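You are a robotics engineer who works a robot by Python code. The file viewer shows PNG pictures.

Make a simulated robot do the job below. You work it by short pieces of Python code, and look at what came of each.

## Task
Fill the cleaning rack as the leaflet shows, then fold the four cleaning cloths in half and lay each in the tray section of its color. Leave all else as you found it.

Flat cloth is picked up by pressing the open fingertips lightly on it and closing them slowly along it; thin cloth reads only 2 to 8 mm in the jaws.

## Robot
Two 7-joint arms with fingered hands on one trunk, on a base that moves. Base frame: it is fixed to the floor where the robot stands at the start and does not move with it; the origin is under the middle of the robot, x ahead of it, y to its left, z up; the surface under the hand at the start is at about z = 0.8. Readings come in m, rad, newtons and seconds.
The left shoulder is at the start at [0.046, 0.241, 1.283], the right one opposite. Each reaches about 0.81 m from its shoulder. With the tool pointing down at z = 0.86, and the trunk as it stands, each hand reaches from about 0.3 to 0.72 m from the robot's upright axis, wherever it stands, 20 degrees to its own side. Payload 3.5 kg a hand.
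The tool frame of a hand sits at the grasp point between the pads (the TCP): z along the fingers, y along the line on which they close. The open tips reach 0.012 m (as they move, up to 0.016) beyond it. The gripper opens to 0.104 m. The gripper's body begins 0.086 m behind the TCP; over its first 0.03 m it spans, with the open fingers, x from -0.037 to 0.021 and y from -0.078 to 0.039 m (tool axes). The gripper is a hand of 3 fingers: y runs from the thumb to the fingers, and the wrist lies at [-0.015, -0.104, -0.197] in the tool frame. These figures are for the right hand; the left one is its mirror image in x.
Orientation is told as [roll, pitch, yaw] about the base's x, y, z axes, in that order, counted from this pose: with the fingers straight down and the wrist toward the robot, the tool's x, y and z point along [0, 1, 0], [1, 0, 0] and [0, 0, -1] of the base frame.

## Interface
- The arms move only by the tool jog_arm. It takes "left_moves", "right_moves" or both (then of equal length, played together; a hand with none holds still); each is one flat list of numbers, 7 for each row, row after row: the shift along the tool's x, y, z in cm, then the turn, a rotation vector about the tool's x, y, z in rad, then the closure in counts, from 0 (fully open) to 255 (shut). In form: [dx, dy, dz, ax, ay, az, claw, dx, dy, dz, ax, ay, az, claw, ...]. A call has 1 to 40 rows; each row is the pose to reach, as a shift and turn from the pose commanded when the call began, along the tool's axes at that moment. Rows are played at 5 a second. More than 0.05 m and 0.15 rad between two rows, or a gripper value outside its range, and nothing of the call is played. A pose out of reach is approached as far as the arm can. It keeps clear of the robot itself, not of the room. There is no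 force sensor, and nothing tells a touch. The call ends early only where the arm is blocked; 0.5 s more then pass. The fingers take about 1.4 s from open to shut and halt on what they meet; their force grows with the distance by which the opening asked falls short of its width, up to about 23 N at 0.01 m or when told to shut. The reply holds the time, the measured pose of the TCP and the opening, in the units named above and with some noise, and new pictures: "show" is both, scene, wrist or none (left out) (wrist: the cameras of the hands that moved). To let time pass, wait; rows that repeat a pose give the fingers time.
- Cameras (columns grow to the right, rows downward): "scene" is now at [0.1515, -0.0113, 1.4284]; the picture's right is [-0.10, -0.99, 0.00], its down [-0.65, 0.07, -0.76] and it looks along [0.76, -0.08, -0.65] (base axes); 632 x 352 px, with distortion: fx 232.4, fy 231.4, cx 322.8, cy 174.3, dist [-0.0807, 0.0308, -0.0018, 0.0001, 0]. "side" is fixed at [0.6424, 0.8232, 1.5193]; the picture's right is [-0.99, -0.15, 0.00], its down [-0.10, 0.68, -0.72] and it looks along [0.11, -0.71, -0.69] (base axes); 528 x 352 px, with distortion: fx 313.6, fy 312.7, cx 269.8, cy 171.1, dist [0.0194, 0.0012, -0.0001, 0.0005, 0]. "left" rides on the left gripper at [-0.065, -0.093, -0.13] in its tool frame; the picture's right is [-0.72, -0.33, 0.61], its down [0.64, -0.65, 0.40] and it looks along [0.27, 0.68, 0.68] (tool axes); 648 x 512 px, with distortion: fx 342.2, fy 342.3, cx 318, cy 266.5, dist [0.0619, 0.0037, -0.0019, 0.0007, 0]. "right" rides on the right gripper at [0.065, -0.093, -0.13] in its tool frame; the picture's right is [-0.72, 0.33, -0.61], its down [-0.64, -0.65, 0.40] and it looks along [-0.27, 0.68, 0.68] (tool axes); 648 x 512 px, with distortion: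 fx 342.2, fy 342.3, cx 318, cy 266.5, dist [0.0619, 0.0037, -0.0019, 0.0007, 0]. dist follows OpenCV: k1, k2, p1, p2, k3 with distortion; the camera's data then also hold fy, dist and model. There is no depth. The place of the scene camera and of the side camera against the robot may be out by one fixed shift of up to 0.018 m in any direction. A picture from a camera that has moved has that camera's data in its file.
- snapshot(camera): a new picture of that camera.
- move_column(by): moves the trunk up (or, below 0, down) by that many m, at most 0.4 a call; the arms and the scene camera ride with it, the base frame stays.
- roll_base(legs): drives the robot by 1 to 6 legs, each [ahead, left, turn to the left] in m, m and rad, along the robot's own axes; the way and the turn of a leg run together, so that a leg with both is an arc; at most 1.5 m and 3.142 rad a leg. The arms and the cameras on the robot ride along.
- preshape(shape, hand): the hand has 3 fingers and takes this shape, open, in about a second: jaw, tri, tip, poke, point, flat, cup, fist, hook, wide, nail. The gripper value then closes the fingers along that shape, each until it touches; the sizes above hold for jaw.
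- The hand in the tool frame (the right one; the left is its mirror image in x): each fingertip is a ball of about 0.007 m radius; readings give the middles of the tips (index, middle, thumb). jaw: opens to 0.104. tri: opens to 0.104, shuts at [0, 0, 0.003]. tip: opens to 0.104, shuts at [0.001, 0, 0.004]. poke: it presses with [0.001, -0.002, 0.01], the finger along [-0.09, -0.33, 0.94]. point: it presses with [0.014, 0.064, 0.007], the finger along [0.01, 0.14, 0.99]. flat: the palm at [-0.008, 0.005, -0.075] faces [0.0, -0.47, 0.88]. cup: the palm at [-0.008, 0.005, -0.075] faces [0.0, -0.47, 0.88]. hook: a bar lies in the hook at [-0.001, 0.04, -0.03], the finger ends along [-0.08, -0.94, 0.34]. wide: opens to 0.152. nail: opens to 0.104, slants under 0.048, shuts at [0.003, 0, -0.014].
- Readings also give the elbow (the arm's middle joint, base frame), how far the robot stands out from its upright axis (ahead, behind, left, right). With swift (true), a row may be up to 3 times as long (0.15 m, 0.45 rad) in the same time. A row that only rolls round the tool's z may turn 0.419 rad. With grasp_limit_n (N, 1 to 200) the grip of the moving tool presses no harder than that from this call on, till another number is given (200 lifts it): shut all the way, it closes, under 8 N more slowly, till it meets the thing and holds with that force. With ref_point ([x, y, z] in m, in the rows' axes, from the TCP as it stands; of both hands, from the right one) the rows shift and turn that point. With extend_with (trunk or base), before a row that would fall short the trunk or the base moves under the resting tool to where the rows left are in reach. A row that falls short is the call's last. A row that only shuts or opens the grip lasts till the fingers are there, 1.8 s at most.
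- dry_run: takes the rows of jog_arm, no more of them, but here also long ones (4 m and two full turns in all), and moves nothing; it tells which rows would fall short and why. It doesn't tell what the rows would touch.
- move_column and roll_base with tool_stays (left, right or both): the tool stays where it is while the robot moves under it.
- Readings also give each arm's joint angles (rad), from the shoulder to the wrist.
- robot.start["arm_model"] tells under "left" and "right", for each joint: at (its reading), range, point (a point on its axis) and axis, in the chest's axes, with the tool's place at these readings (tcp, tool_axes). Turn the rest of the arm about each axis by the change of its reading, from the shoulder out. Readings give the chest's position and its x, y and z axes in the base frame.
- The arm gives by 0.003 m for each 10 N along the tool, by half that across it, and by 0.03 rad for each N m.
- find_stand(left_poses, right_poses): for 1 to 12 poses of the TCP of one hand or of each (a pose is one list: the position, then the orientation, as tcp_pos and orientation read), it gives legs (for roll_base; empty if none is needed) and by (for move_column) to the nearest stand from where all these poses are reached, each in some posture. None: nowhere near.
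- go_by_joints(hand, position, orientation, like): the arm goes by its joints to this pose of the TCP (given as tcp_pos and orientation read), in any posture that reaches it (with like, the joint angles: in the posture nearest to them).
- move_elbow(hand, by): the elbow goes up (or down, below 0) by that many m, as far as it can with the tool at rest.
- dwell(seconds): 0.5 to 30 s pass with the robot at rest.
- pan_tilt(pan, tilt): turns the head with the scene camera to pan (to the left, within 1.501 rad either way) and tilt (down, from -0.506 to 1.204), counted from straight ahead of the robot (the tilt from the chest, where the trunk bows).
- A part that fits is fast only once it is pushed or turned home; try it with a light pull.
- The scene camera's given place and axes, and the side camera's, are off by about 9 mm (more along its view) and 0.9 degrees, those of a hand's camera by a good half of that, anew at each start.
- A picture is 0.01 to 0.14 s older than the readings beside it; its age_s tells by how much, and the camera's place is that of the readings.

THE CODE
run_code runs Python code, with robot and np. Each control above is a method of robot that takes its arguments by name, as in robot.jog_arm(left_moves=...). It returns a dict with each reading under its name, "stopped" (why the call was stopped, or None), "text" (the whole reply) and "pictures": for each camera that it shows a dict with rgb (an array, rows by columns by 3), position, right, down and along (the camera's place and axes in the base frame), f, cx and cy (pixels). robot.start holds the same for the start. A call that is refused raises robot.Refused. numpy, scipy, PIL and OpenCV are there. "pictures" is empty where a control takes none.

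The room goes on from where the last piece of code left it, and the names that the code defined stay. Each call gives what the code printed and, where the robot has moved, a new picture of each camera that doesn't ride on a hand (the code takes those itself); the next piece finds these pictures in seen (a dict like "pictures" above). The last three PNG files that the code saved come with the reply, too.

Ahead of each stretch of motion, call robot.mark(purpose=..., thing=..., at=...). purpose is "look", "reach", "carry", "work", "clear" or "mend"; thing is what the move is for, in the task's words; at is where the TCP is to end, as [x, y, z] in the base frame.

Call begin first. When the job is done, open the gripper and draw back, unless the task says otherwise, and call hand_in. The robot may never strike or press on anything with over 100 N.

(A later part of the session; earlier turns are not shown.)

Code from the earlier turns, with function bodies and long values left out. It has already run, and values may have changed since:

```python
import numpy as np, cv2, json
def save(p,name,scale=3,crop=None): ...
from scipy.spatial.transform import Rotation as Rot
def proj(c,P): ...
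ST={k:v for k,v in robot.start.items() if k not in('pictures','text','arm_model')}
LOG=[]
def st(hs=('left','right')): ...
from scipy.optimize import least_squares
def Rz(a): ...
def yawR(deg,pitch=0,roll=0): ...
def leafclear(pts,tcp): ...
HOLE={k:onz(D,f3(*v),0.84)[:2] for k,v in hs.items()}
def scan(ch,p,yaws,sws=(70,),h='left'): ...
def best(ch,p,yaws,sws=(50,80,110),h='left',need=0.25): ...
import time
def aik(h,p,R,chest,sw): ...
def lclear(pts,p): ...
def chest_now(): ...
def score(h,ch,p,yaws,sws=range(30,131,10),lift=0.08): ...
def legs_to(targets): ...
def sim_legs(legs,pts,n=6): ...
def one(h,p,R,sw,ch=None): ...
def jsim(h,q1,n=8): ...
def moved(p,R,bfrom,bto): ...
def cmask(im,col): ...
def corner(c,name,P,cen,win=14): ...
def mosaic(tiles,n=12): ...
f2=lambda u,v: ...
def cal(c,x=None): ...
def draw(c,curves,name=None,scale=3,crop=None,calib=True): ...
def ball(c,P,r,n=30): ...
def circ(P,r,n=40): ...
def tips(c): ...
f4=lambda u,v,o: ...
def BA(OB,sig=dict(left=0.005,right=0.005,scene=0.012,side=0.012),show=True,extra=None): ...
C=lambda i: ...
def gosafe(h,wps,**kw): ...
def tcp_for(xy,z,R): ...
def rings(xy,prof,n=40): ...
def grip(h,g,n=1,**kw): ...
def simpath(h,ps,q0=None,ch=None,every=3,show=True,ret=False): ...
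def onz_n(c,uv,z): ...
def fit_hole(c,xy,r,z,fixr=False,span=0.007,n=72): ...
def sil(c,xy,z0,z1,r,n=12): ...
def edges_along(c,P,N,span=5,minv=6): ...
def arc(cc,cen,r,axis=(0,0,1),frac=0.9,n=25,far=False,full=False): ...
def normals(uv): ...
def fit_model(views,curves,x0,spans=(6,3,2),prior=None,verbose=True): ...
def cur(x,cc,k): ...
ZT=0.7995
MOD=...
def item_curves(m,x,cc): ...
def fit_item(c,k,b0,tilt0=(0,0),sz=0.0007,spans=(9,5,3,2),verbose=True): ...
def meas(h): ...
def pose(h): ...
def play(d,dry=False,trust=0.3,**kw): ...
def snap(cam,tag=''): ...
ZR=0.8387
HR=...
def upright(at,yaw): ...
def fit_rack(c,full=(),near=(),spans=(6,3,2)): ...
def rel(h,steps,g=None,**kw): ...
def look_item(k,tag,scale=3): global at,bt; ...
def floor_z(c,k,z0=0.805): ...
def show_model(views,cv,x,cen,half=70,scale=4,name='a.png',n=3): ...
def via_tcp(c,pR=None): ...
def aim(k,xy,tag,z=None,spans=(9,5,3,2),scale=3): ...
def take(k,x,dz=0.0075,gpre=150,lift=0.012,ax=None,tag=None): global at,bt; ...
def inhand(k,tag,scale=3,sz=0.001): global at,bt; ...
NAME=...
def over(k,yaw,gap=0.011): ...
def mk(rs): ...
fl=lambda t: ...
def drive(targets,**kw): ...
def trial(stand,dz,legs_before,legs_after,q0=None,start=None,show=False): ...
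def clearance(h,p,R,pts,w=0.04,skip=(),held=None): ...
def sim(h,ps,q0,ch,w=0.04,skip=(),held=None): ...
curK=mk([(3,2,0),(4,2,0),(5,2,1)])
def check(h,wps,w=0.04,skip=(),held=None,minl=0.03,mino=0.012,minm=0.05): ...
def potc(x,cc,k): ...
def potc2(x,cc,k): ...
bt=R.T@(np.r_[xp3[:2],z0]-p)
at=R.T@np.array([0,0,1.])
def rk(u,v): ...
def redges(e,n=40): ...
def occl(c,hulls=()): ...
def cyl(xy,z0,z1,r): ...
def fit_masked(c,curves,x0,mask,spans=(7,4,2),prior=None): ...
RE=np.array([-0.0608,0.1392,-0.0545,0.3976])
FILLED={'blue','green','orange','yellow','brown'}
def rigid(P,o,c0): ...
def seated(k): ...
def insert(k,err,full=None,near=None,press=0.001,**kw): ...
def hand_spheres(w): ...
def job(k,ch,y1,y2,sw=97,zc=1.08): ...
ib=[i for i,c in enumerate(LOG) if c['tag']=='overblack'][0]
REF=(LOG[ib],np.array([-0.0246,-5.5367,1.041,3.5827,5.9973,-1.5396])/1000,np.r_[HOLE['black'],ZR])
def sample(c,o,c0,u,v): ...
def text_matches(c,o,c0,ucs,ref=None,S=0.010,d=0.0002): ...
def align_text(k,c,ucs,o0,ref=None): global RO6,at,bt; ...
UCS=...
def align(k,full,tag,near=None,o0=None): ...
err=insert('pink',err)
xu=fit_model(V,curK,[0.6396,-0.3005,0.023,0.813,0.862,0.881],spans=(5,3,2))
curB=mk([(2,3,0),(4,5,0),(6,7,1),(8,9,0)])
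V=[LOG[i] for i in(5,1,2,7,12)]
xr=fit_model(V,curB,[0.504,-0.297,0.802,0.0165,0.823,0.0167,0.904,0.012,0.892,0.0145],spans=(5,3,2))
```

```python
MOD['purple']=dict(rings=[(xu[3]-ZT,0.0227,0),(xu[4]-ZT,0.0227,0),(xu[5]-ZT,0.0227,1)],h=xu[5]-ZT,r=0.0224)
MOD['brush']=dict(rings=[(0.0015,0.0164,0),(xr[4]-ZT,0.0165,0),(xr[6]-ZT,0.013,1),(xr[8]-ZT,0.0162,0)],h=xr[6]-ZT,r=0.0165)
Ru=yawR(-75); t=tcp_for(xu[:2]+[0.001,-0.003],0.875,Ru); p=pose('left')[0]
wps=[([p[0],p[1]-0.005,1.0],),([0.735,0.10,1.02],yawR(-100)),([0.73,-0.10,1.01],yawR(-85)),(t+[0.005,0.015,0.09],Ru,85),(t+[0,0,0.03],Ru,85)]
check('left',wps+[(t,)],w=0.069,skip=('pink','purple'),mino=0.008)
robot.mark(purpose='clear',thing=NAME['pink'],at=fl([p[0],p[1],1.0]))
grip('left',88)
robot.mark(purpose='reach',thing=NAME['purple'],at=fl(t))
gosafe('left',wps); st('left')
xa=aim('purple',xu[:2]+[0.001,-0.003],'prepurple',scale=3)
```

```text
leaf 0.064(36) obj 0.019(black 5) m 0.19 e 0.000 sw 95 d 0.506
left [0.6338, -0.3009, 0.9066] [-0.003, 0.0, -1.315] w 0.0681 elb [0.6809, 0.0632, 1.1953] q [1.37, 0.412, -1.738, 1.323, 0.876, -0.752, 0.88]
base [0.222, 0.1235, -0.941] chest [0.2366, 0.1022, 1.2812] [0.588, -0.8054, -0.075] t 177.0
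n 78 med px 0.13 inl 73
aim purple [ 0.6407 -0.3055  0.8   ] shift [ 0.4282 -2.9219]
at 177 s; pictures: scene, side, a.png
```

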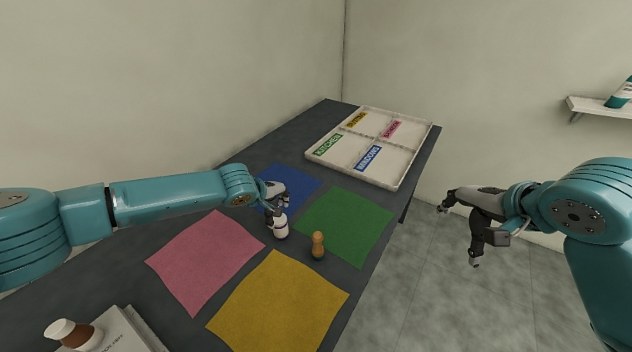

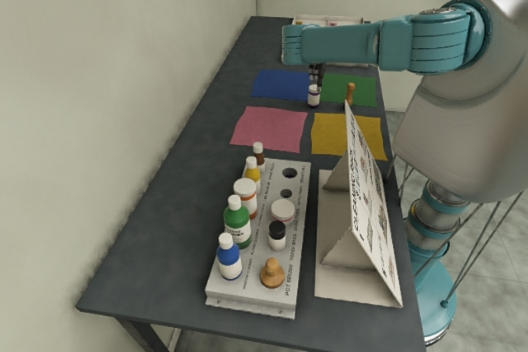

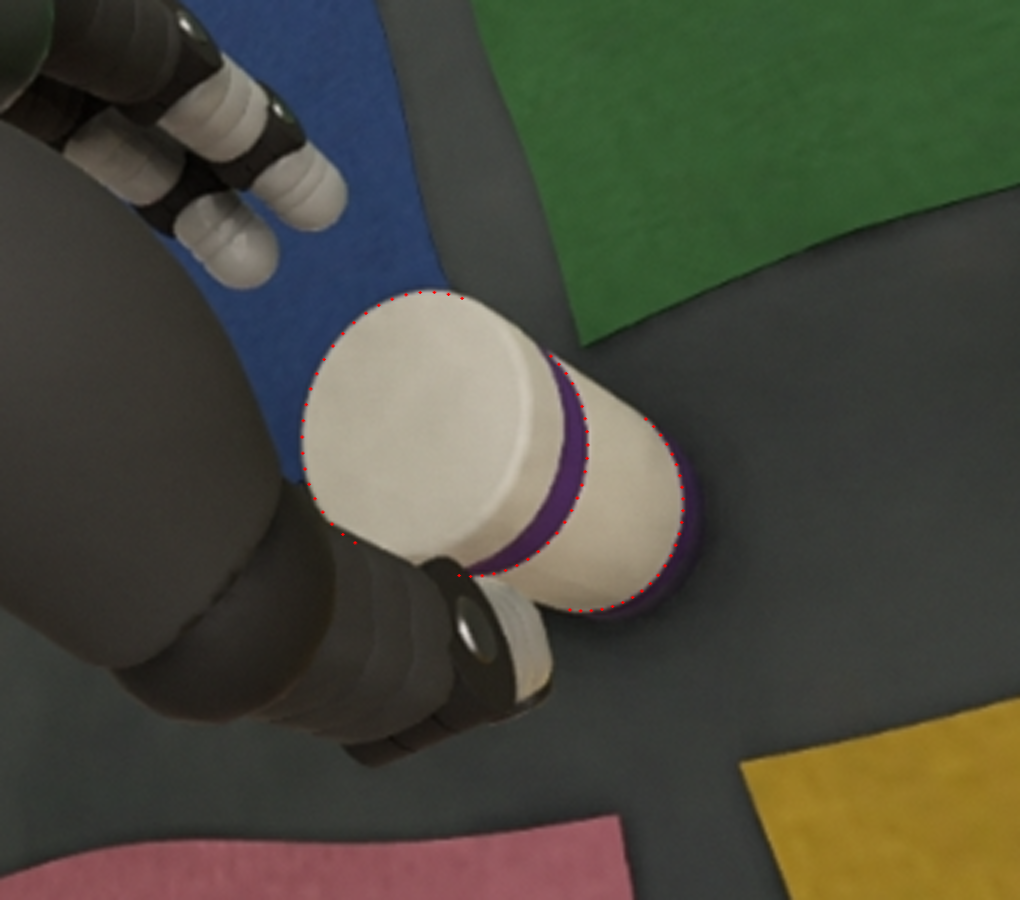

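```python
c=take('purple',xa,dz=0.008,gpre=105,ax=(0.003,0.0005,0))
assert ST['left_grip_width']>0.028
tgt,Rh=over('purple',-108,gap=0.009); tgt=tgt+[-0.001,-0.0065,0]; p=pose('left')[0]
wps=[([p[0]+0.01,p[1]+0.01,0.98],),([0.72,-0.08,0.99],upright(at,-92)),([tgt[0]+0.003,tgt[1]-0.015,0.985],Rh),(tgt,Rh)]
check('left',wps+[(tgt-[0,0,0.04],)],w=0.05,skip=('purple',),held=(0.076,0.023))
r=gosafe('left',wps,v=0.035); st('left')
err=align('purple',None,'overpurple',o0=np.array([-0.0015,-0.0055,0.001,0.003,0.005,-0.003]))
```

```text
w 0.0371 [[-0.0069, 0.0245, 0.0022], [0.0118, 0.0256, 0.0026], [0.0005, -0.0279, 0.0036]]
w 0.0371 [[-0.0069, 0.0245, 0.0022], [0.0109, 0.0252, 0.0036], [0.0005, -0.0279, 0.0036]]
n 59 med px 0.18 inl 57
in hand: was [0.0031 0.0005 0.0756] now [0.0017 0.0014 0.0745] [ 0.0182  0.0179 -0.9997]
leaf 0.070(11) obj 0.049(yellow 7) m 0.30 e 0.000 sw 121 d 0.354
left [0.6875, 0.1411, 0.9219] [0.018, -0.015, -1.88] w 0.0369 elb [0.643, 0.4564, 1.273] q [1.515, 1.868, -2.093, 2.133, 1.918, -0.536, -1.108]
base [0.222, 0.1235, -0.941] chest [0.2367, 0.1021, 1.2806] [0.588, -0.8053, -0.0754] t 185.1
n 59 med px 0.13 inl 56
u -0.015 score 0.76 du 1.0 dv 0.0
u 0.000 score 0.74 du 0.8 dv 0.0
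u 0.020 score 0.74 du 0.6 dv 0.0
u 0.060 score 0.76 du 0.6 dv 0.0
u 0.085 score 0.49 du 0.4 dv 0.2
text only [-1.5388 -5.088   0.1994  3.8019  5.0422 -3.0221]
n 126 med px 0.55 inl 85
rack [-1.8971 -6.1902 -1.3692  0.1865 -1.5166 -8.0884] axis [-0.007  -0.0034  1.    ] hole - bottom (mm) [ -0.3775  -0.9456 -10.2225]
at 185 s; pictures: scene, side, a.png
```

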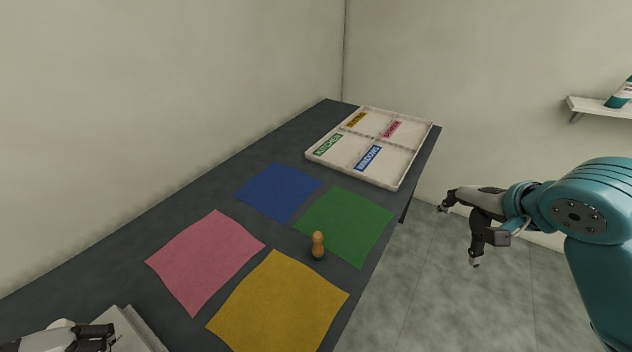

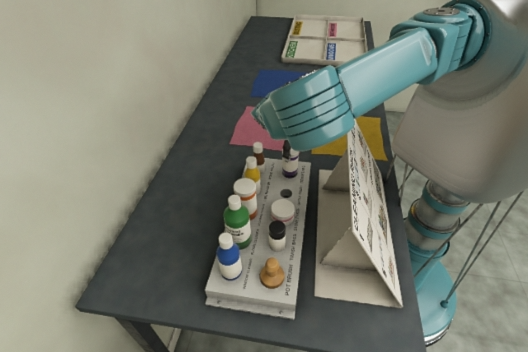

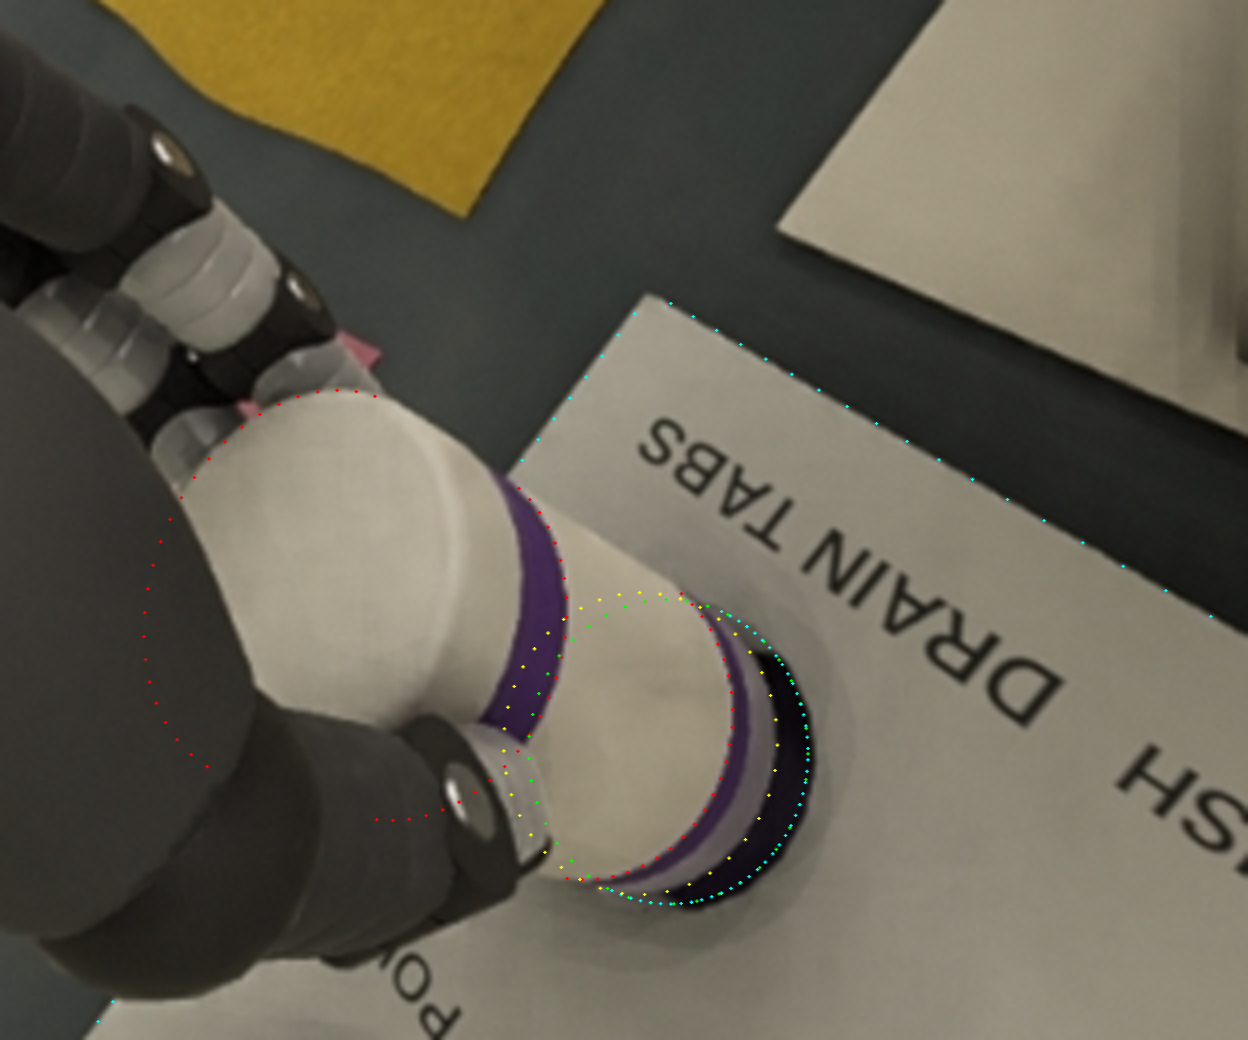

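```python
def own_rim(k,c,zoff=0.0005):
    cv=via_tcp(c); p,R=c['tcp']; b=p+R@bt
    x=fit_model([cv],lambda x,cc,_:[arc(cc,np.r_[x[:2],ZR+zoff],HR[k],frac=0.85,n=40)],HOLE[k]+RO6[:2],spans=(3,2,2))
    err=np.r_[x,ZR+zoff]-b; print('own rim: err',err*1000)
    draw(cv,[(circ(np.r_[x,ZR+zoff],HR[k]),(0,255,0)),(circ(b,MOD[k]['r']),(255,255,0))],'b.png',5,(340,280,520,440)); return err
err=own_rim('purple',LOG[-1])
if np.linalg.norm(err[:2])<0.0018: err=insert('purple',err); st('left')
```

```text
n 40 med px 0.16 inl 40
own rim: err [-0.6142  0.9508 -8.3533]
went 0.013900000000000023 of 0.014353292314863259
rose in the hand by mm -0.5016651736129119
total 0.040000000000000036 expected 0.03835329231486326
left [0.6882, 0.1428, 0.8819] [0.014, -0.018, -1.888] w 0.0365 elb [0.6617, 0.4373, 1.2654] q [1.52, 1.766, -2.239, 2.039, 2.035, -0.408, -1.271]
base [0.222, 0.1235, -0.941] chest [0.2368, 0.102, 1.2806] [0.588, -0.8053, -0.0754] t 187.5
at 188 s; pictures: scene, side, b.png, a.png
```

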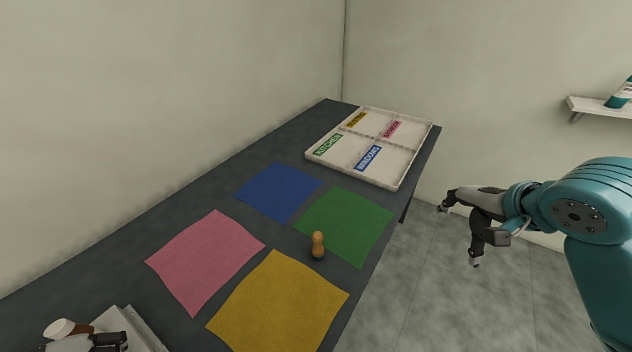

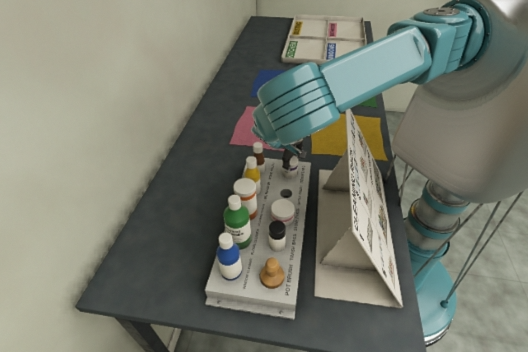

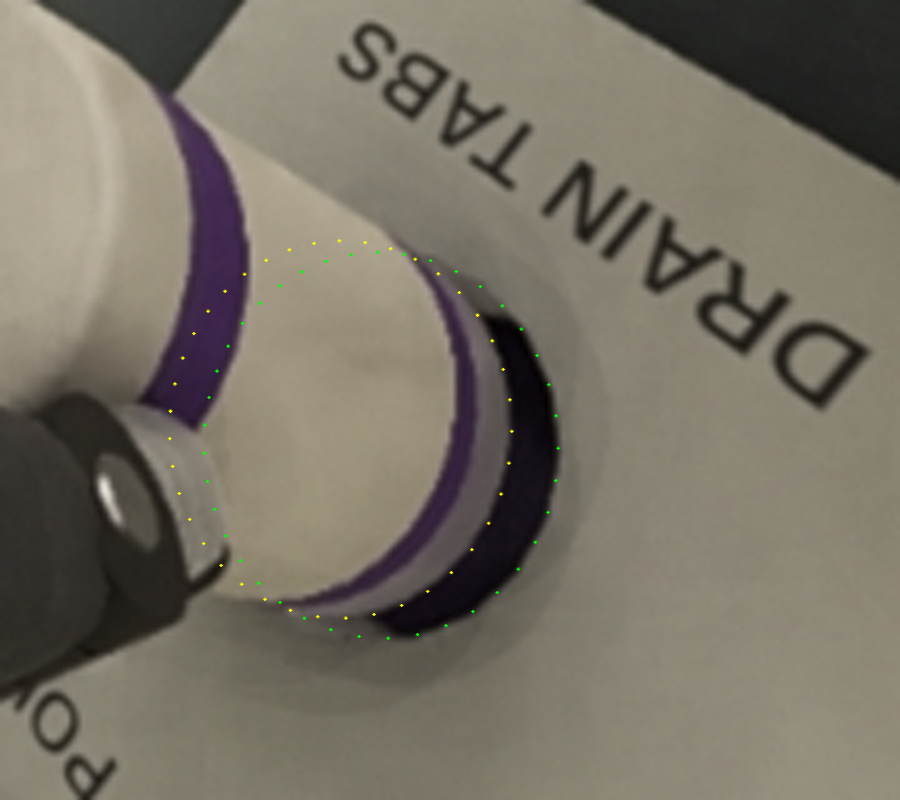

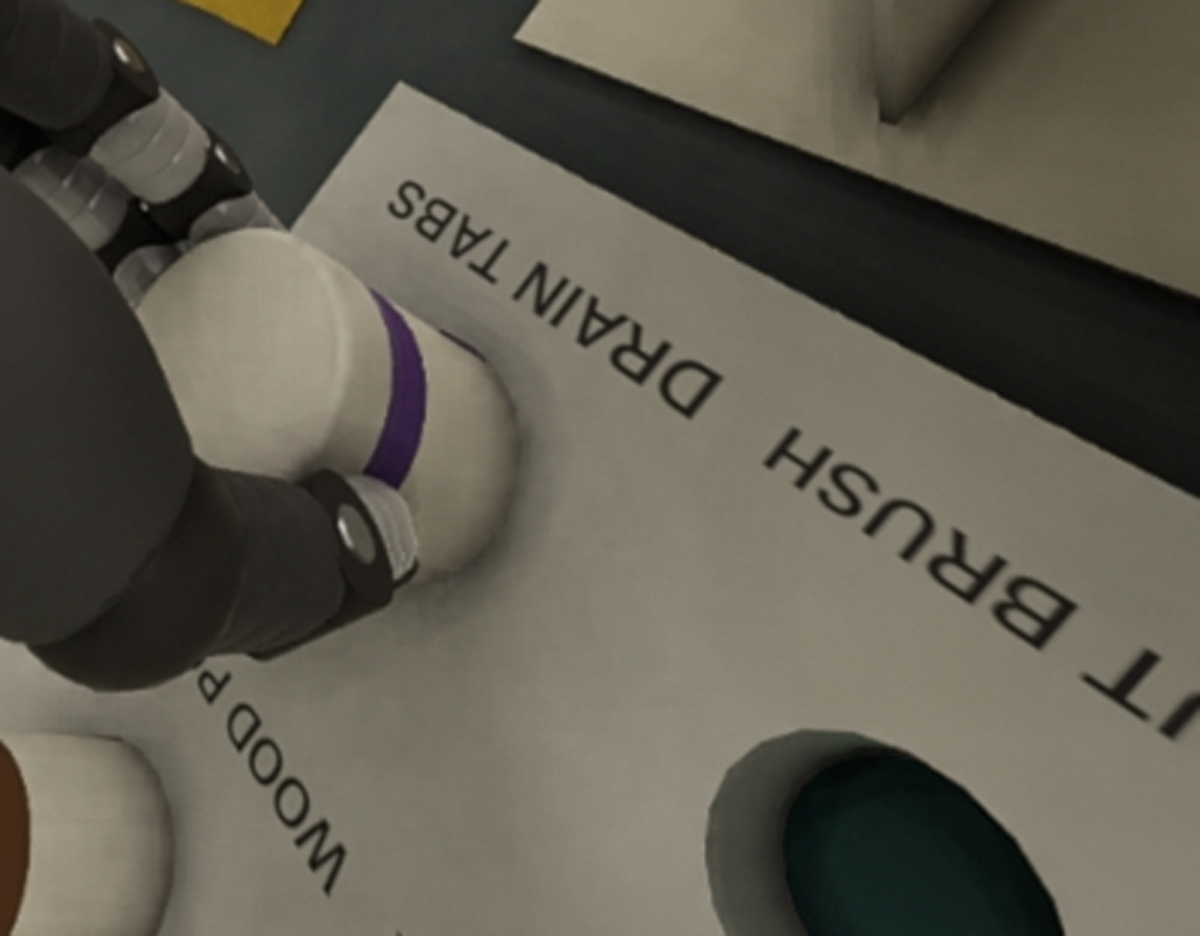

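```python
seated('purple')
Rr=yawR(-85); t=tcp_for(xr[:2]+[0.001,-0.005],0.893,Rr); p=pose('left')[0]
wps=[([p[0],p[1]-0.005,0.97],),([0.70,-0.10,0.99],yawR(-95),115),(t+[0.02,0.015,0.09],Rr,125),(t+[0,0,0.032],Rr,125)]
check('left',wps+[(t,)],w=0.06,skip=('brush','purple'),mino=0.008)
robot.mark(purpose='clear',thing=NAME['purple'],at=fl([p[0],p[1],0.97]))
grip('left',108)
robot.mark(purpose='reach',thing=NAME['brush'],at=fl(t))
gosafe('left',wps); st('left')
xa=aim('brush',xr[:2]+[0.001,-0.005],'prebrush',scale=4)
```

```text
leaf 0.067(11) obj 0.057(yellow 7) m 0.29 e 0.000 sw 89 d 0.467
left [0.5007, -0.297, 0.9245] [-0.002, -0.001, -1.483] w 0.054 elb [0.6569, 0.0341, 1.1899] q [1.349, 0.288, -1.703, 1.552, 0.738, -0.935, 1.007]
base [0.222, 0.1235, -0.941] chest [0.2367, 0.1022, 1.281] [0.588, -0.8054, -0.0751] t 192.8
n 100 med px 0.24 inl 92
aim brush [ 0.5038 -0.3003  0.8007] shift [-0.6436  0.1601]
at 193 s; pictures: scene, side, a.png
```

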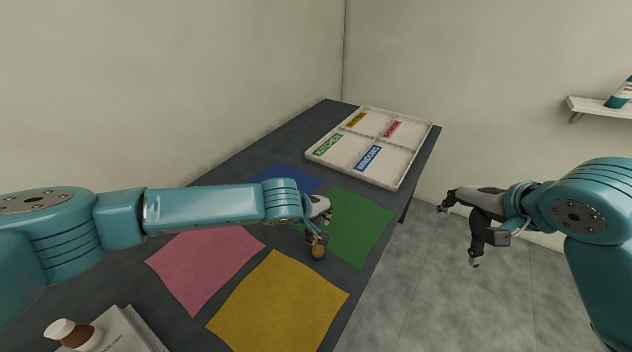

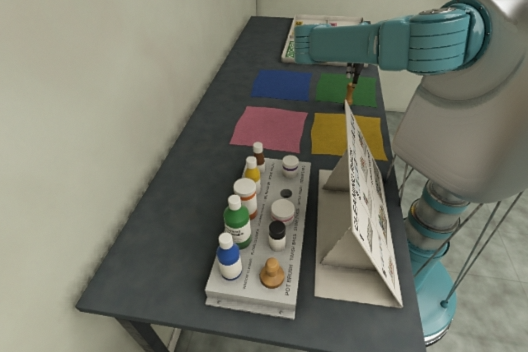

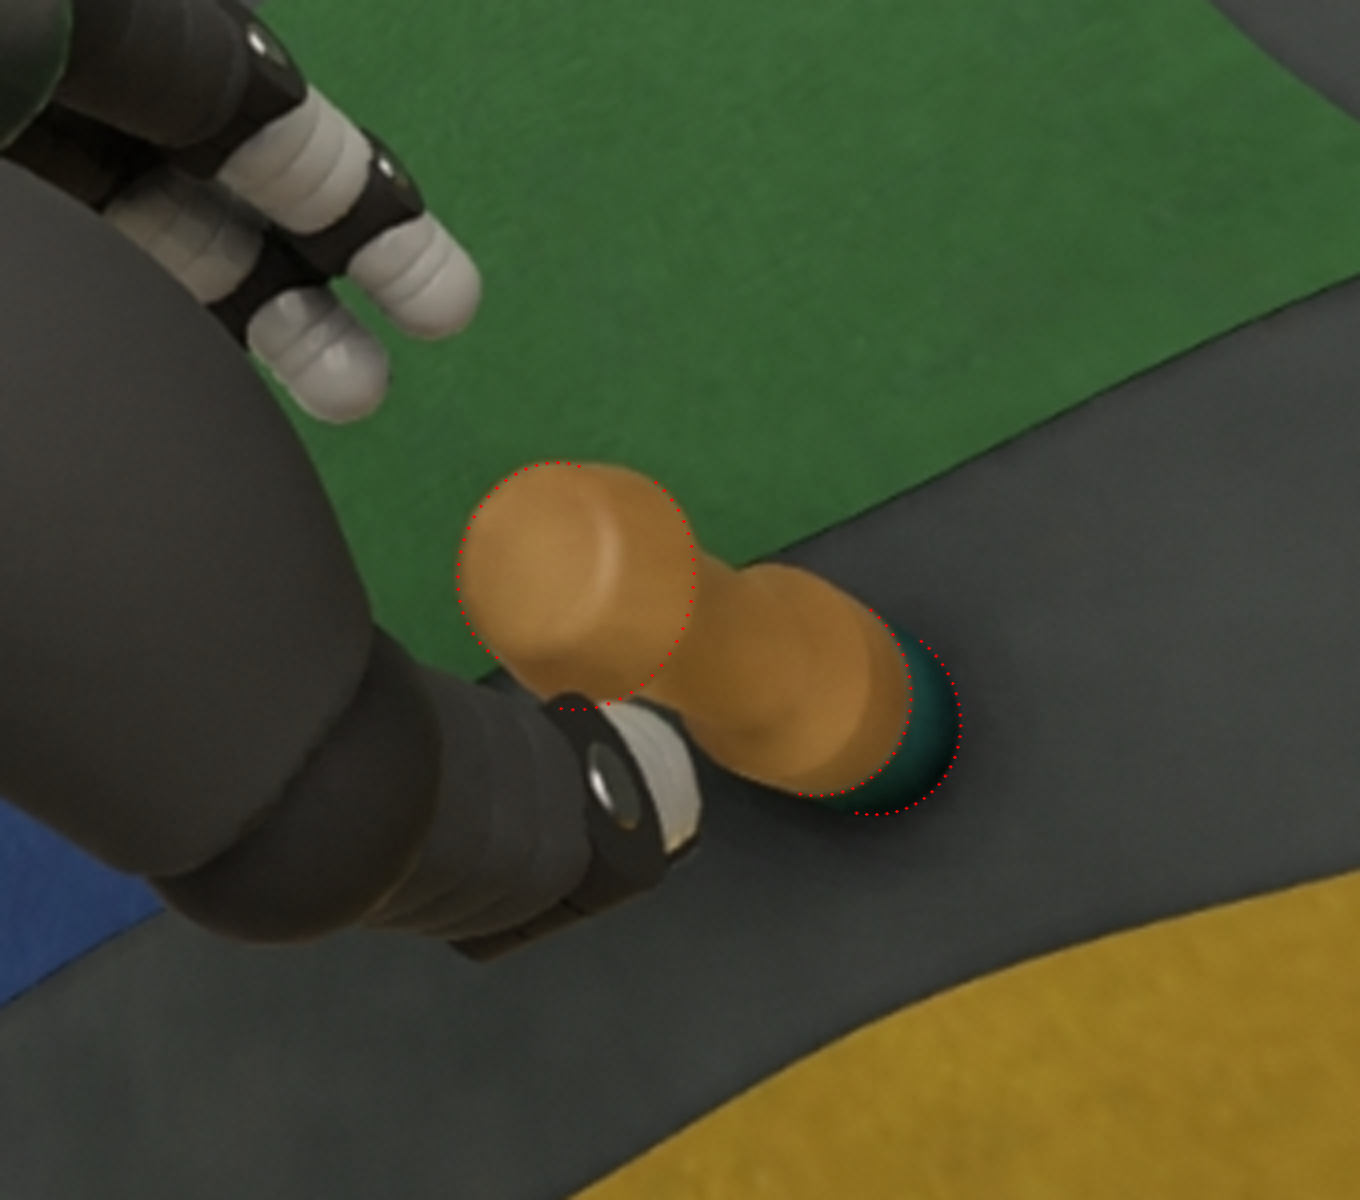

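```python
c=take('brush',xa,dz=0.012,gpre=140,ax=(0.003,0.001,0))
assert ST['left_grip_width']>0.014 and abs(bt[2]-0.094)<0.005
tgt,Rh=over('brush',-108,gap=0.009); tgt=tgt+[0,-0.006,0]; p=pose('left')[0]
wps=[([p[0]+0.015,p[1]+0.01,1.0],),([0.72,-0.10,1.03],upright(at,-95)),([tgt[0]+0.003,tgt[1]-0.008,1.035],Rh),(tgt+[0,0,0.02],Rh),(tgt,Rh)]
check('left',wps+[(tgt-[0,0,0.04],)],w=0.035,skip=('brush',),held=(0.094,0.017))
r=gosafe('left',wps,v=0.035); st('left')
err=align('brush',None,'overbrush',o0=np.array([-0.0015,-0.0055,0.001,0.003,0.005,-0.003]))
err2=own_rim('brush',LOG[-1],RO6[2])
```

```text
w 0.0224 [[-0.006, 0.0145, 0.0026], [0.0122, 0.0149, 0.0037], [-0.0017, -0.0191, 0.0024]]
w 0.0197 [[-0.0059, 0.0143, 0.0047], [0.0118, 0.0163, 0.0043], [-0.0008, -0.0193, 0.0028]]
n 78 med px 0.21 inl 68
in hand: was [0.0031 0.001  0.0938] now [0.0029 0.0016 0.093 ] [-0.0009  0.0005 -1.    ]
leaf 0.073(11) obj 0.020(purple 1) m 0.26 e 0.000 sw 113 d 0.358
left [0.6916, 0.2283, 0.9431] [0.003, -0.001, -1.886] w 0.018 elb [0.5648, 0.5043, 1.2641] q [1.648, 2.175, -2.087, 2.096, 2.0, -0.859, -1.361]
base [0.222, 0.1235, -0.941] chest [0.2366, 0.1021, 1.2808] [0.588, -0.8053, -0.0752] t 202.0
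n 71 med px 0.12 inl 58
u 0.000 score 0.80 du 0.2 dv 0.2
u 0.020 score 0.78 du 0.2 dv 0.4
u 0.065 score 0.77 du 0.4 dv 0.4
u 0.085 score 0.83 du 0.4 dv 0.4
u 0.110 score 0.86 du 0.6 dv 0.4
u 0.150 score 0.93 du 0.6 dv 0.4
u 0.170 score 0.60 du 0.6 dv 0.6
text only [-1.0615 -4.9427  1.33    1.0582  5.4111 -4.2813]
n 91 med px 0.11 inl 91
rack [-1.0728 -5.0078  2.3981  3.8438 -8.6795 -5.3679] axis [-0.0012 -0.0263  0.9997] hole - bottom (mm) [-3.1319 -2.4743 -8.9979]
n 40 med px 0.10 inl 36
own rim: err [-3.2235 -2.65   -8.9979]
at 202 s; pictures: scene, side, a.png, b.png
```

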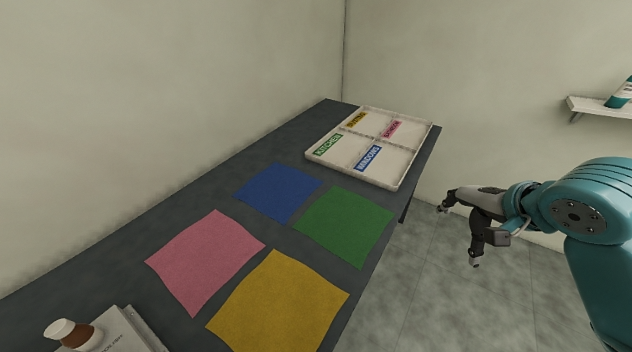

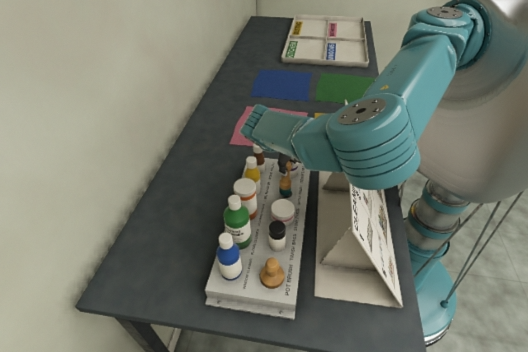

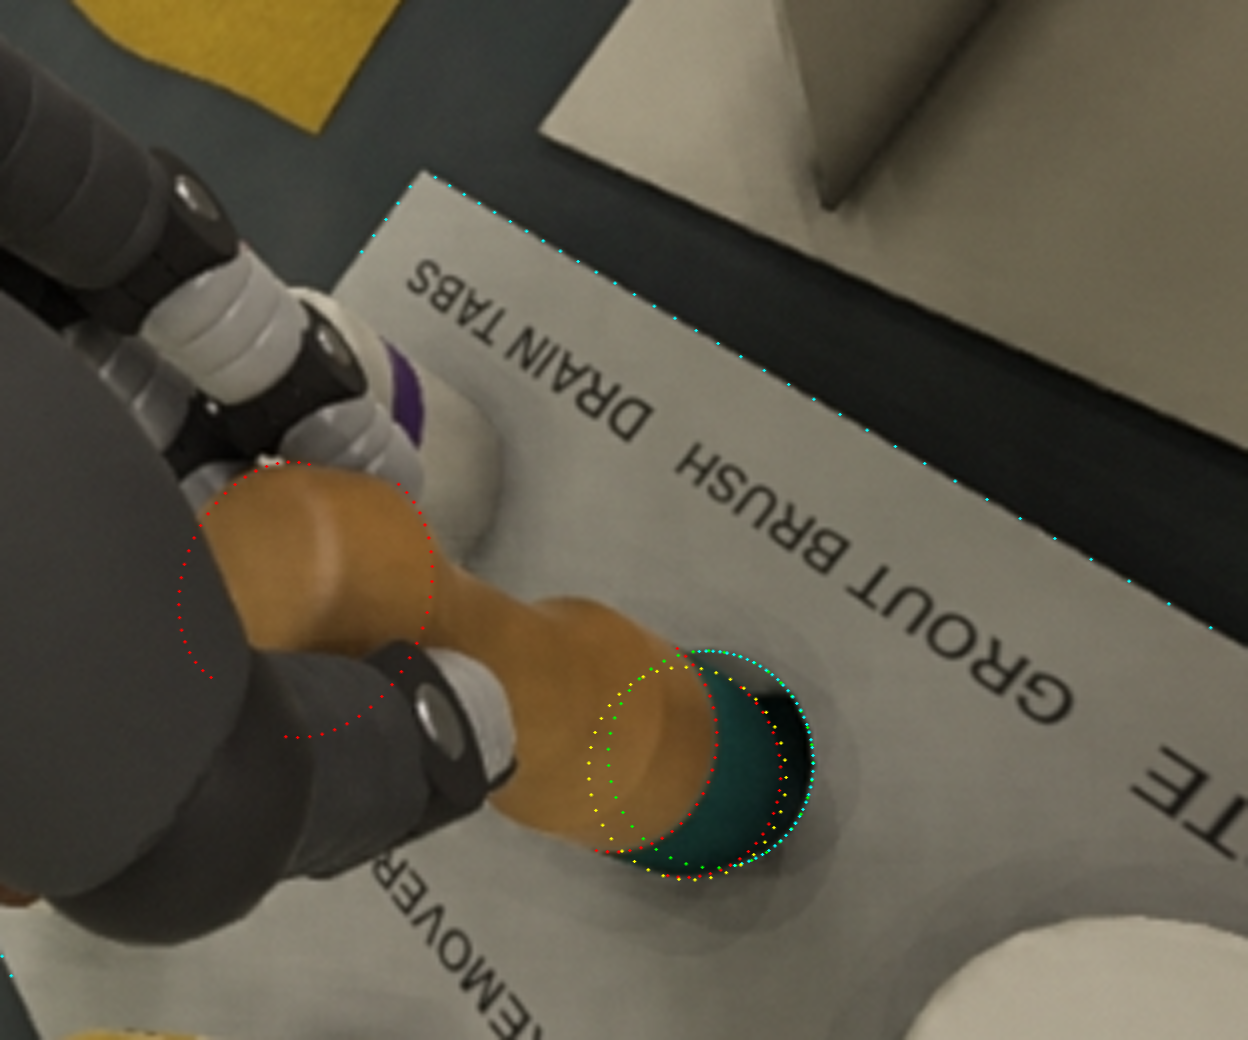

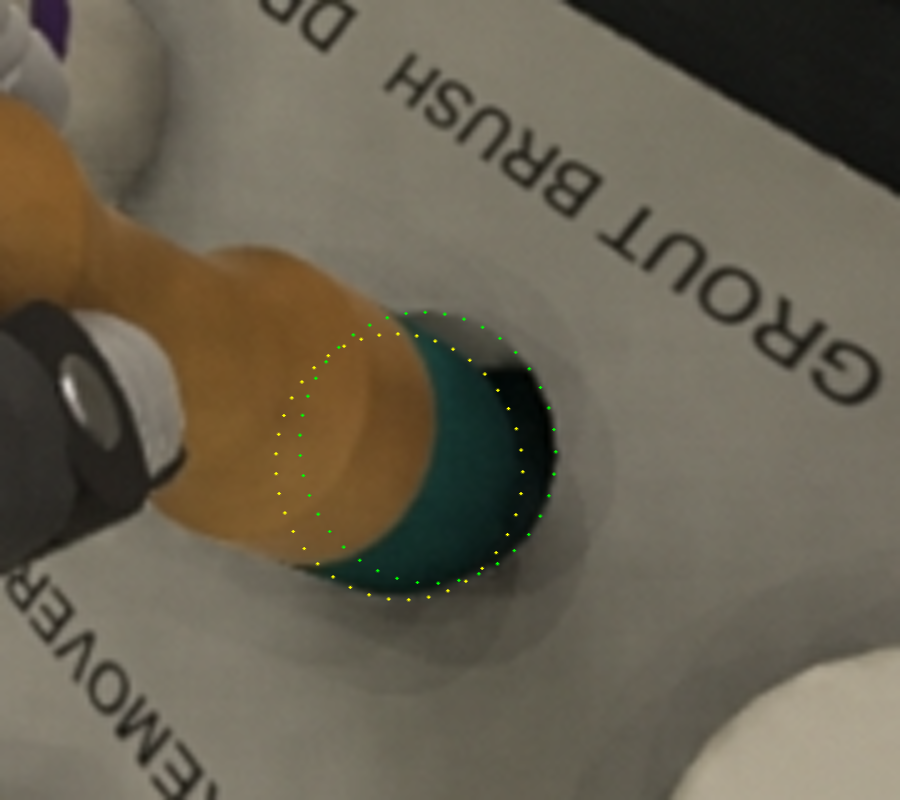

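```python
p,R=pose('left'); Rm=LOG[-1]['tcp'][1]; v=Rm@at; dR=Rot.from_rotvec(0.8*np.cross(v,[0,0,1])).as_matrix(); R2=dR@R
b=p+R@bt+np.r_[err[:2],err[2]+0.0045]; p2=b-R2@bt
play({'left':[((p+p2)/2+np.r_[(p2-p)[:2]*0.3,0],R2,255),(p2,R2,255)]},trust=0)
err=align('brush',None,'over2brush',o0=np.array([-0.001,-0.005,0.0015,0.003,0.003,-0.004]))
if np.linalg.norm(err[:2])<0.0018: err=insert('brush',err)
st('left')
```

```text
n 66 med px 0.13 inl 57
u 0.000 score 0.80 du 1.4 dv 0.0
u 0.020 score 0.79 du 1.2 dv 0.0
u 0.065 score 0.77 du 0.8 dv 0.0
u 0.085 score 0.83 du 0.6 dv 0.0
u 0.110 score 0.86 du 0.4 dv -0.2
u 0.150 score 0.93 du 0.2 dv -0.2
u 0.170 score 0.55 du 0.0 dv -0.2
text only [-1.1808 -4.9998 -0.0039  4.6489  2.9662 -2.5591]
n 90 med px 0.13 inl 84
rack [-1.1561 -5.2226  0.46    6.1733 -6.5146 -3.7997] axis [ 0.0045 -0.0085  1.    ] hole - bottom (mm) [ 0.2357  0.2451 -4.5969]
went 0.010199999999999987 of 0.010596934934801511
rose in the hand by mm 0.7377215529169187
total 0.03600000000000003 expected 0.03459693493480151
left [0.688, 0.2266, 0.9007] [0.008, -0.018, -1.883] w 0.0189 elb [0.5796, 0.498, 1.2534] q [1.712, 2.122, -2.272, 2.019, 2.025, -0.75, -1.468]
base [0.222, 0.1235, -0.941] chest [0.2368, 0.1021, 1.2808] [0.588, -0.8053, -0.0753] t 204.8
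at 205 s; pictures: scene, side, a.png
```

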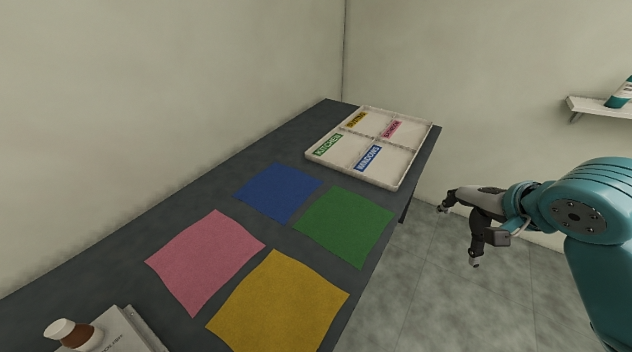

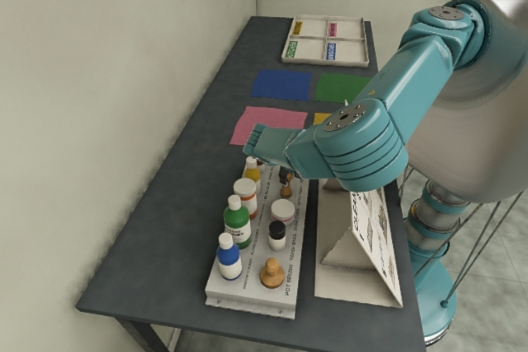

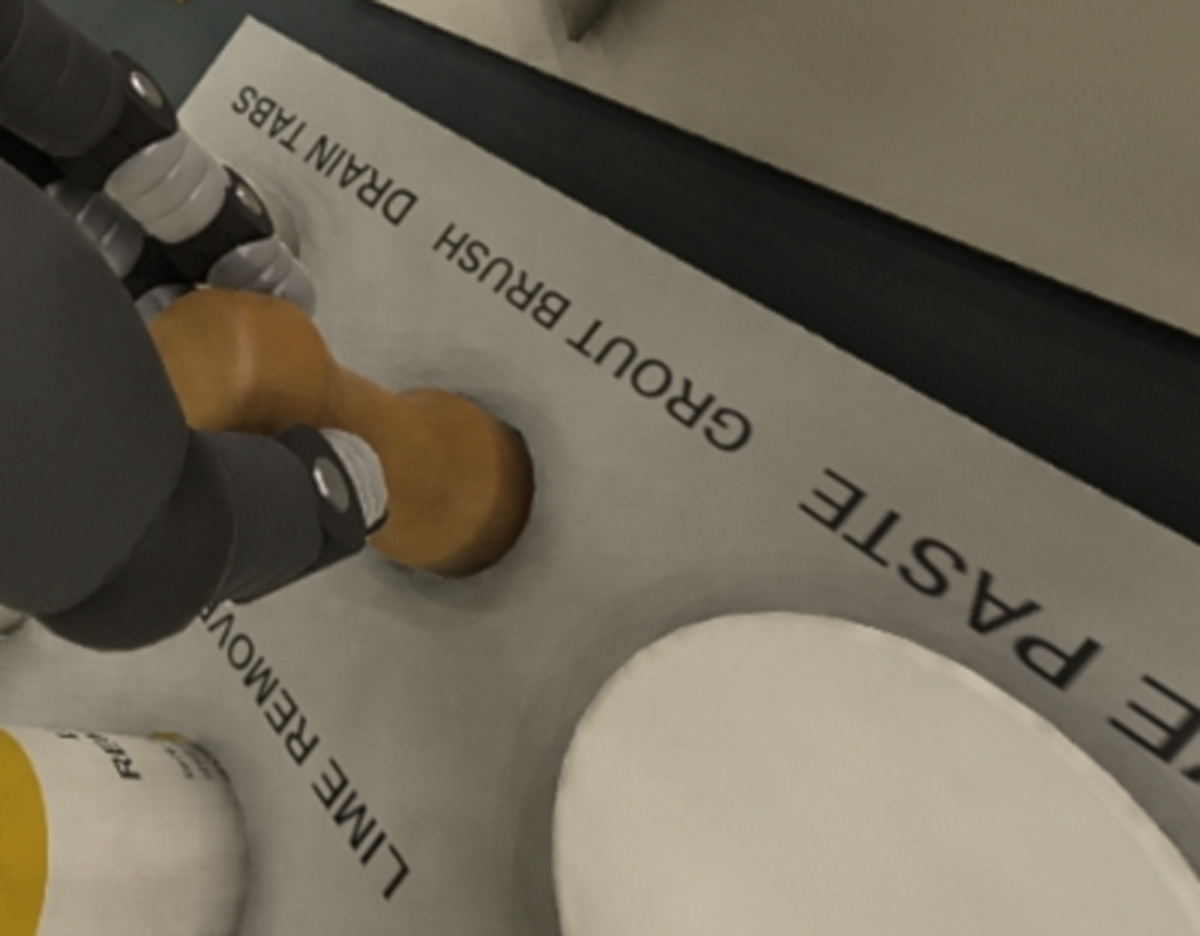

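```python
seated('brush')
s=snap('scene','rackdone'); d=snap('side','rackdone')
save(s,'a.png',5,(290,80,632,290))
save(LOG[12],'b.png',7,(295,115,515,280))
save(LOG[3],'c.png',10,(270,5,385,80))
print([(i,c['cam'],c['tag']) for i,c in enumerate(LOG) if c['cam'] in('scene','right')])
```

```text
[(1, 'right', 'start'), (2, 'scene', 'start'), (6, 'right', 'leg1'), (7, 'scene', 'leg1'), (11, 'right', 'standA'), (12, 'scene', 'standA'), (18, 'scene', 'afterslip'), (86, 'scene', 'rackdone')]
at 205 s; pictures: a.png, b.png, c.png
```

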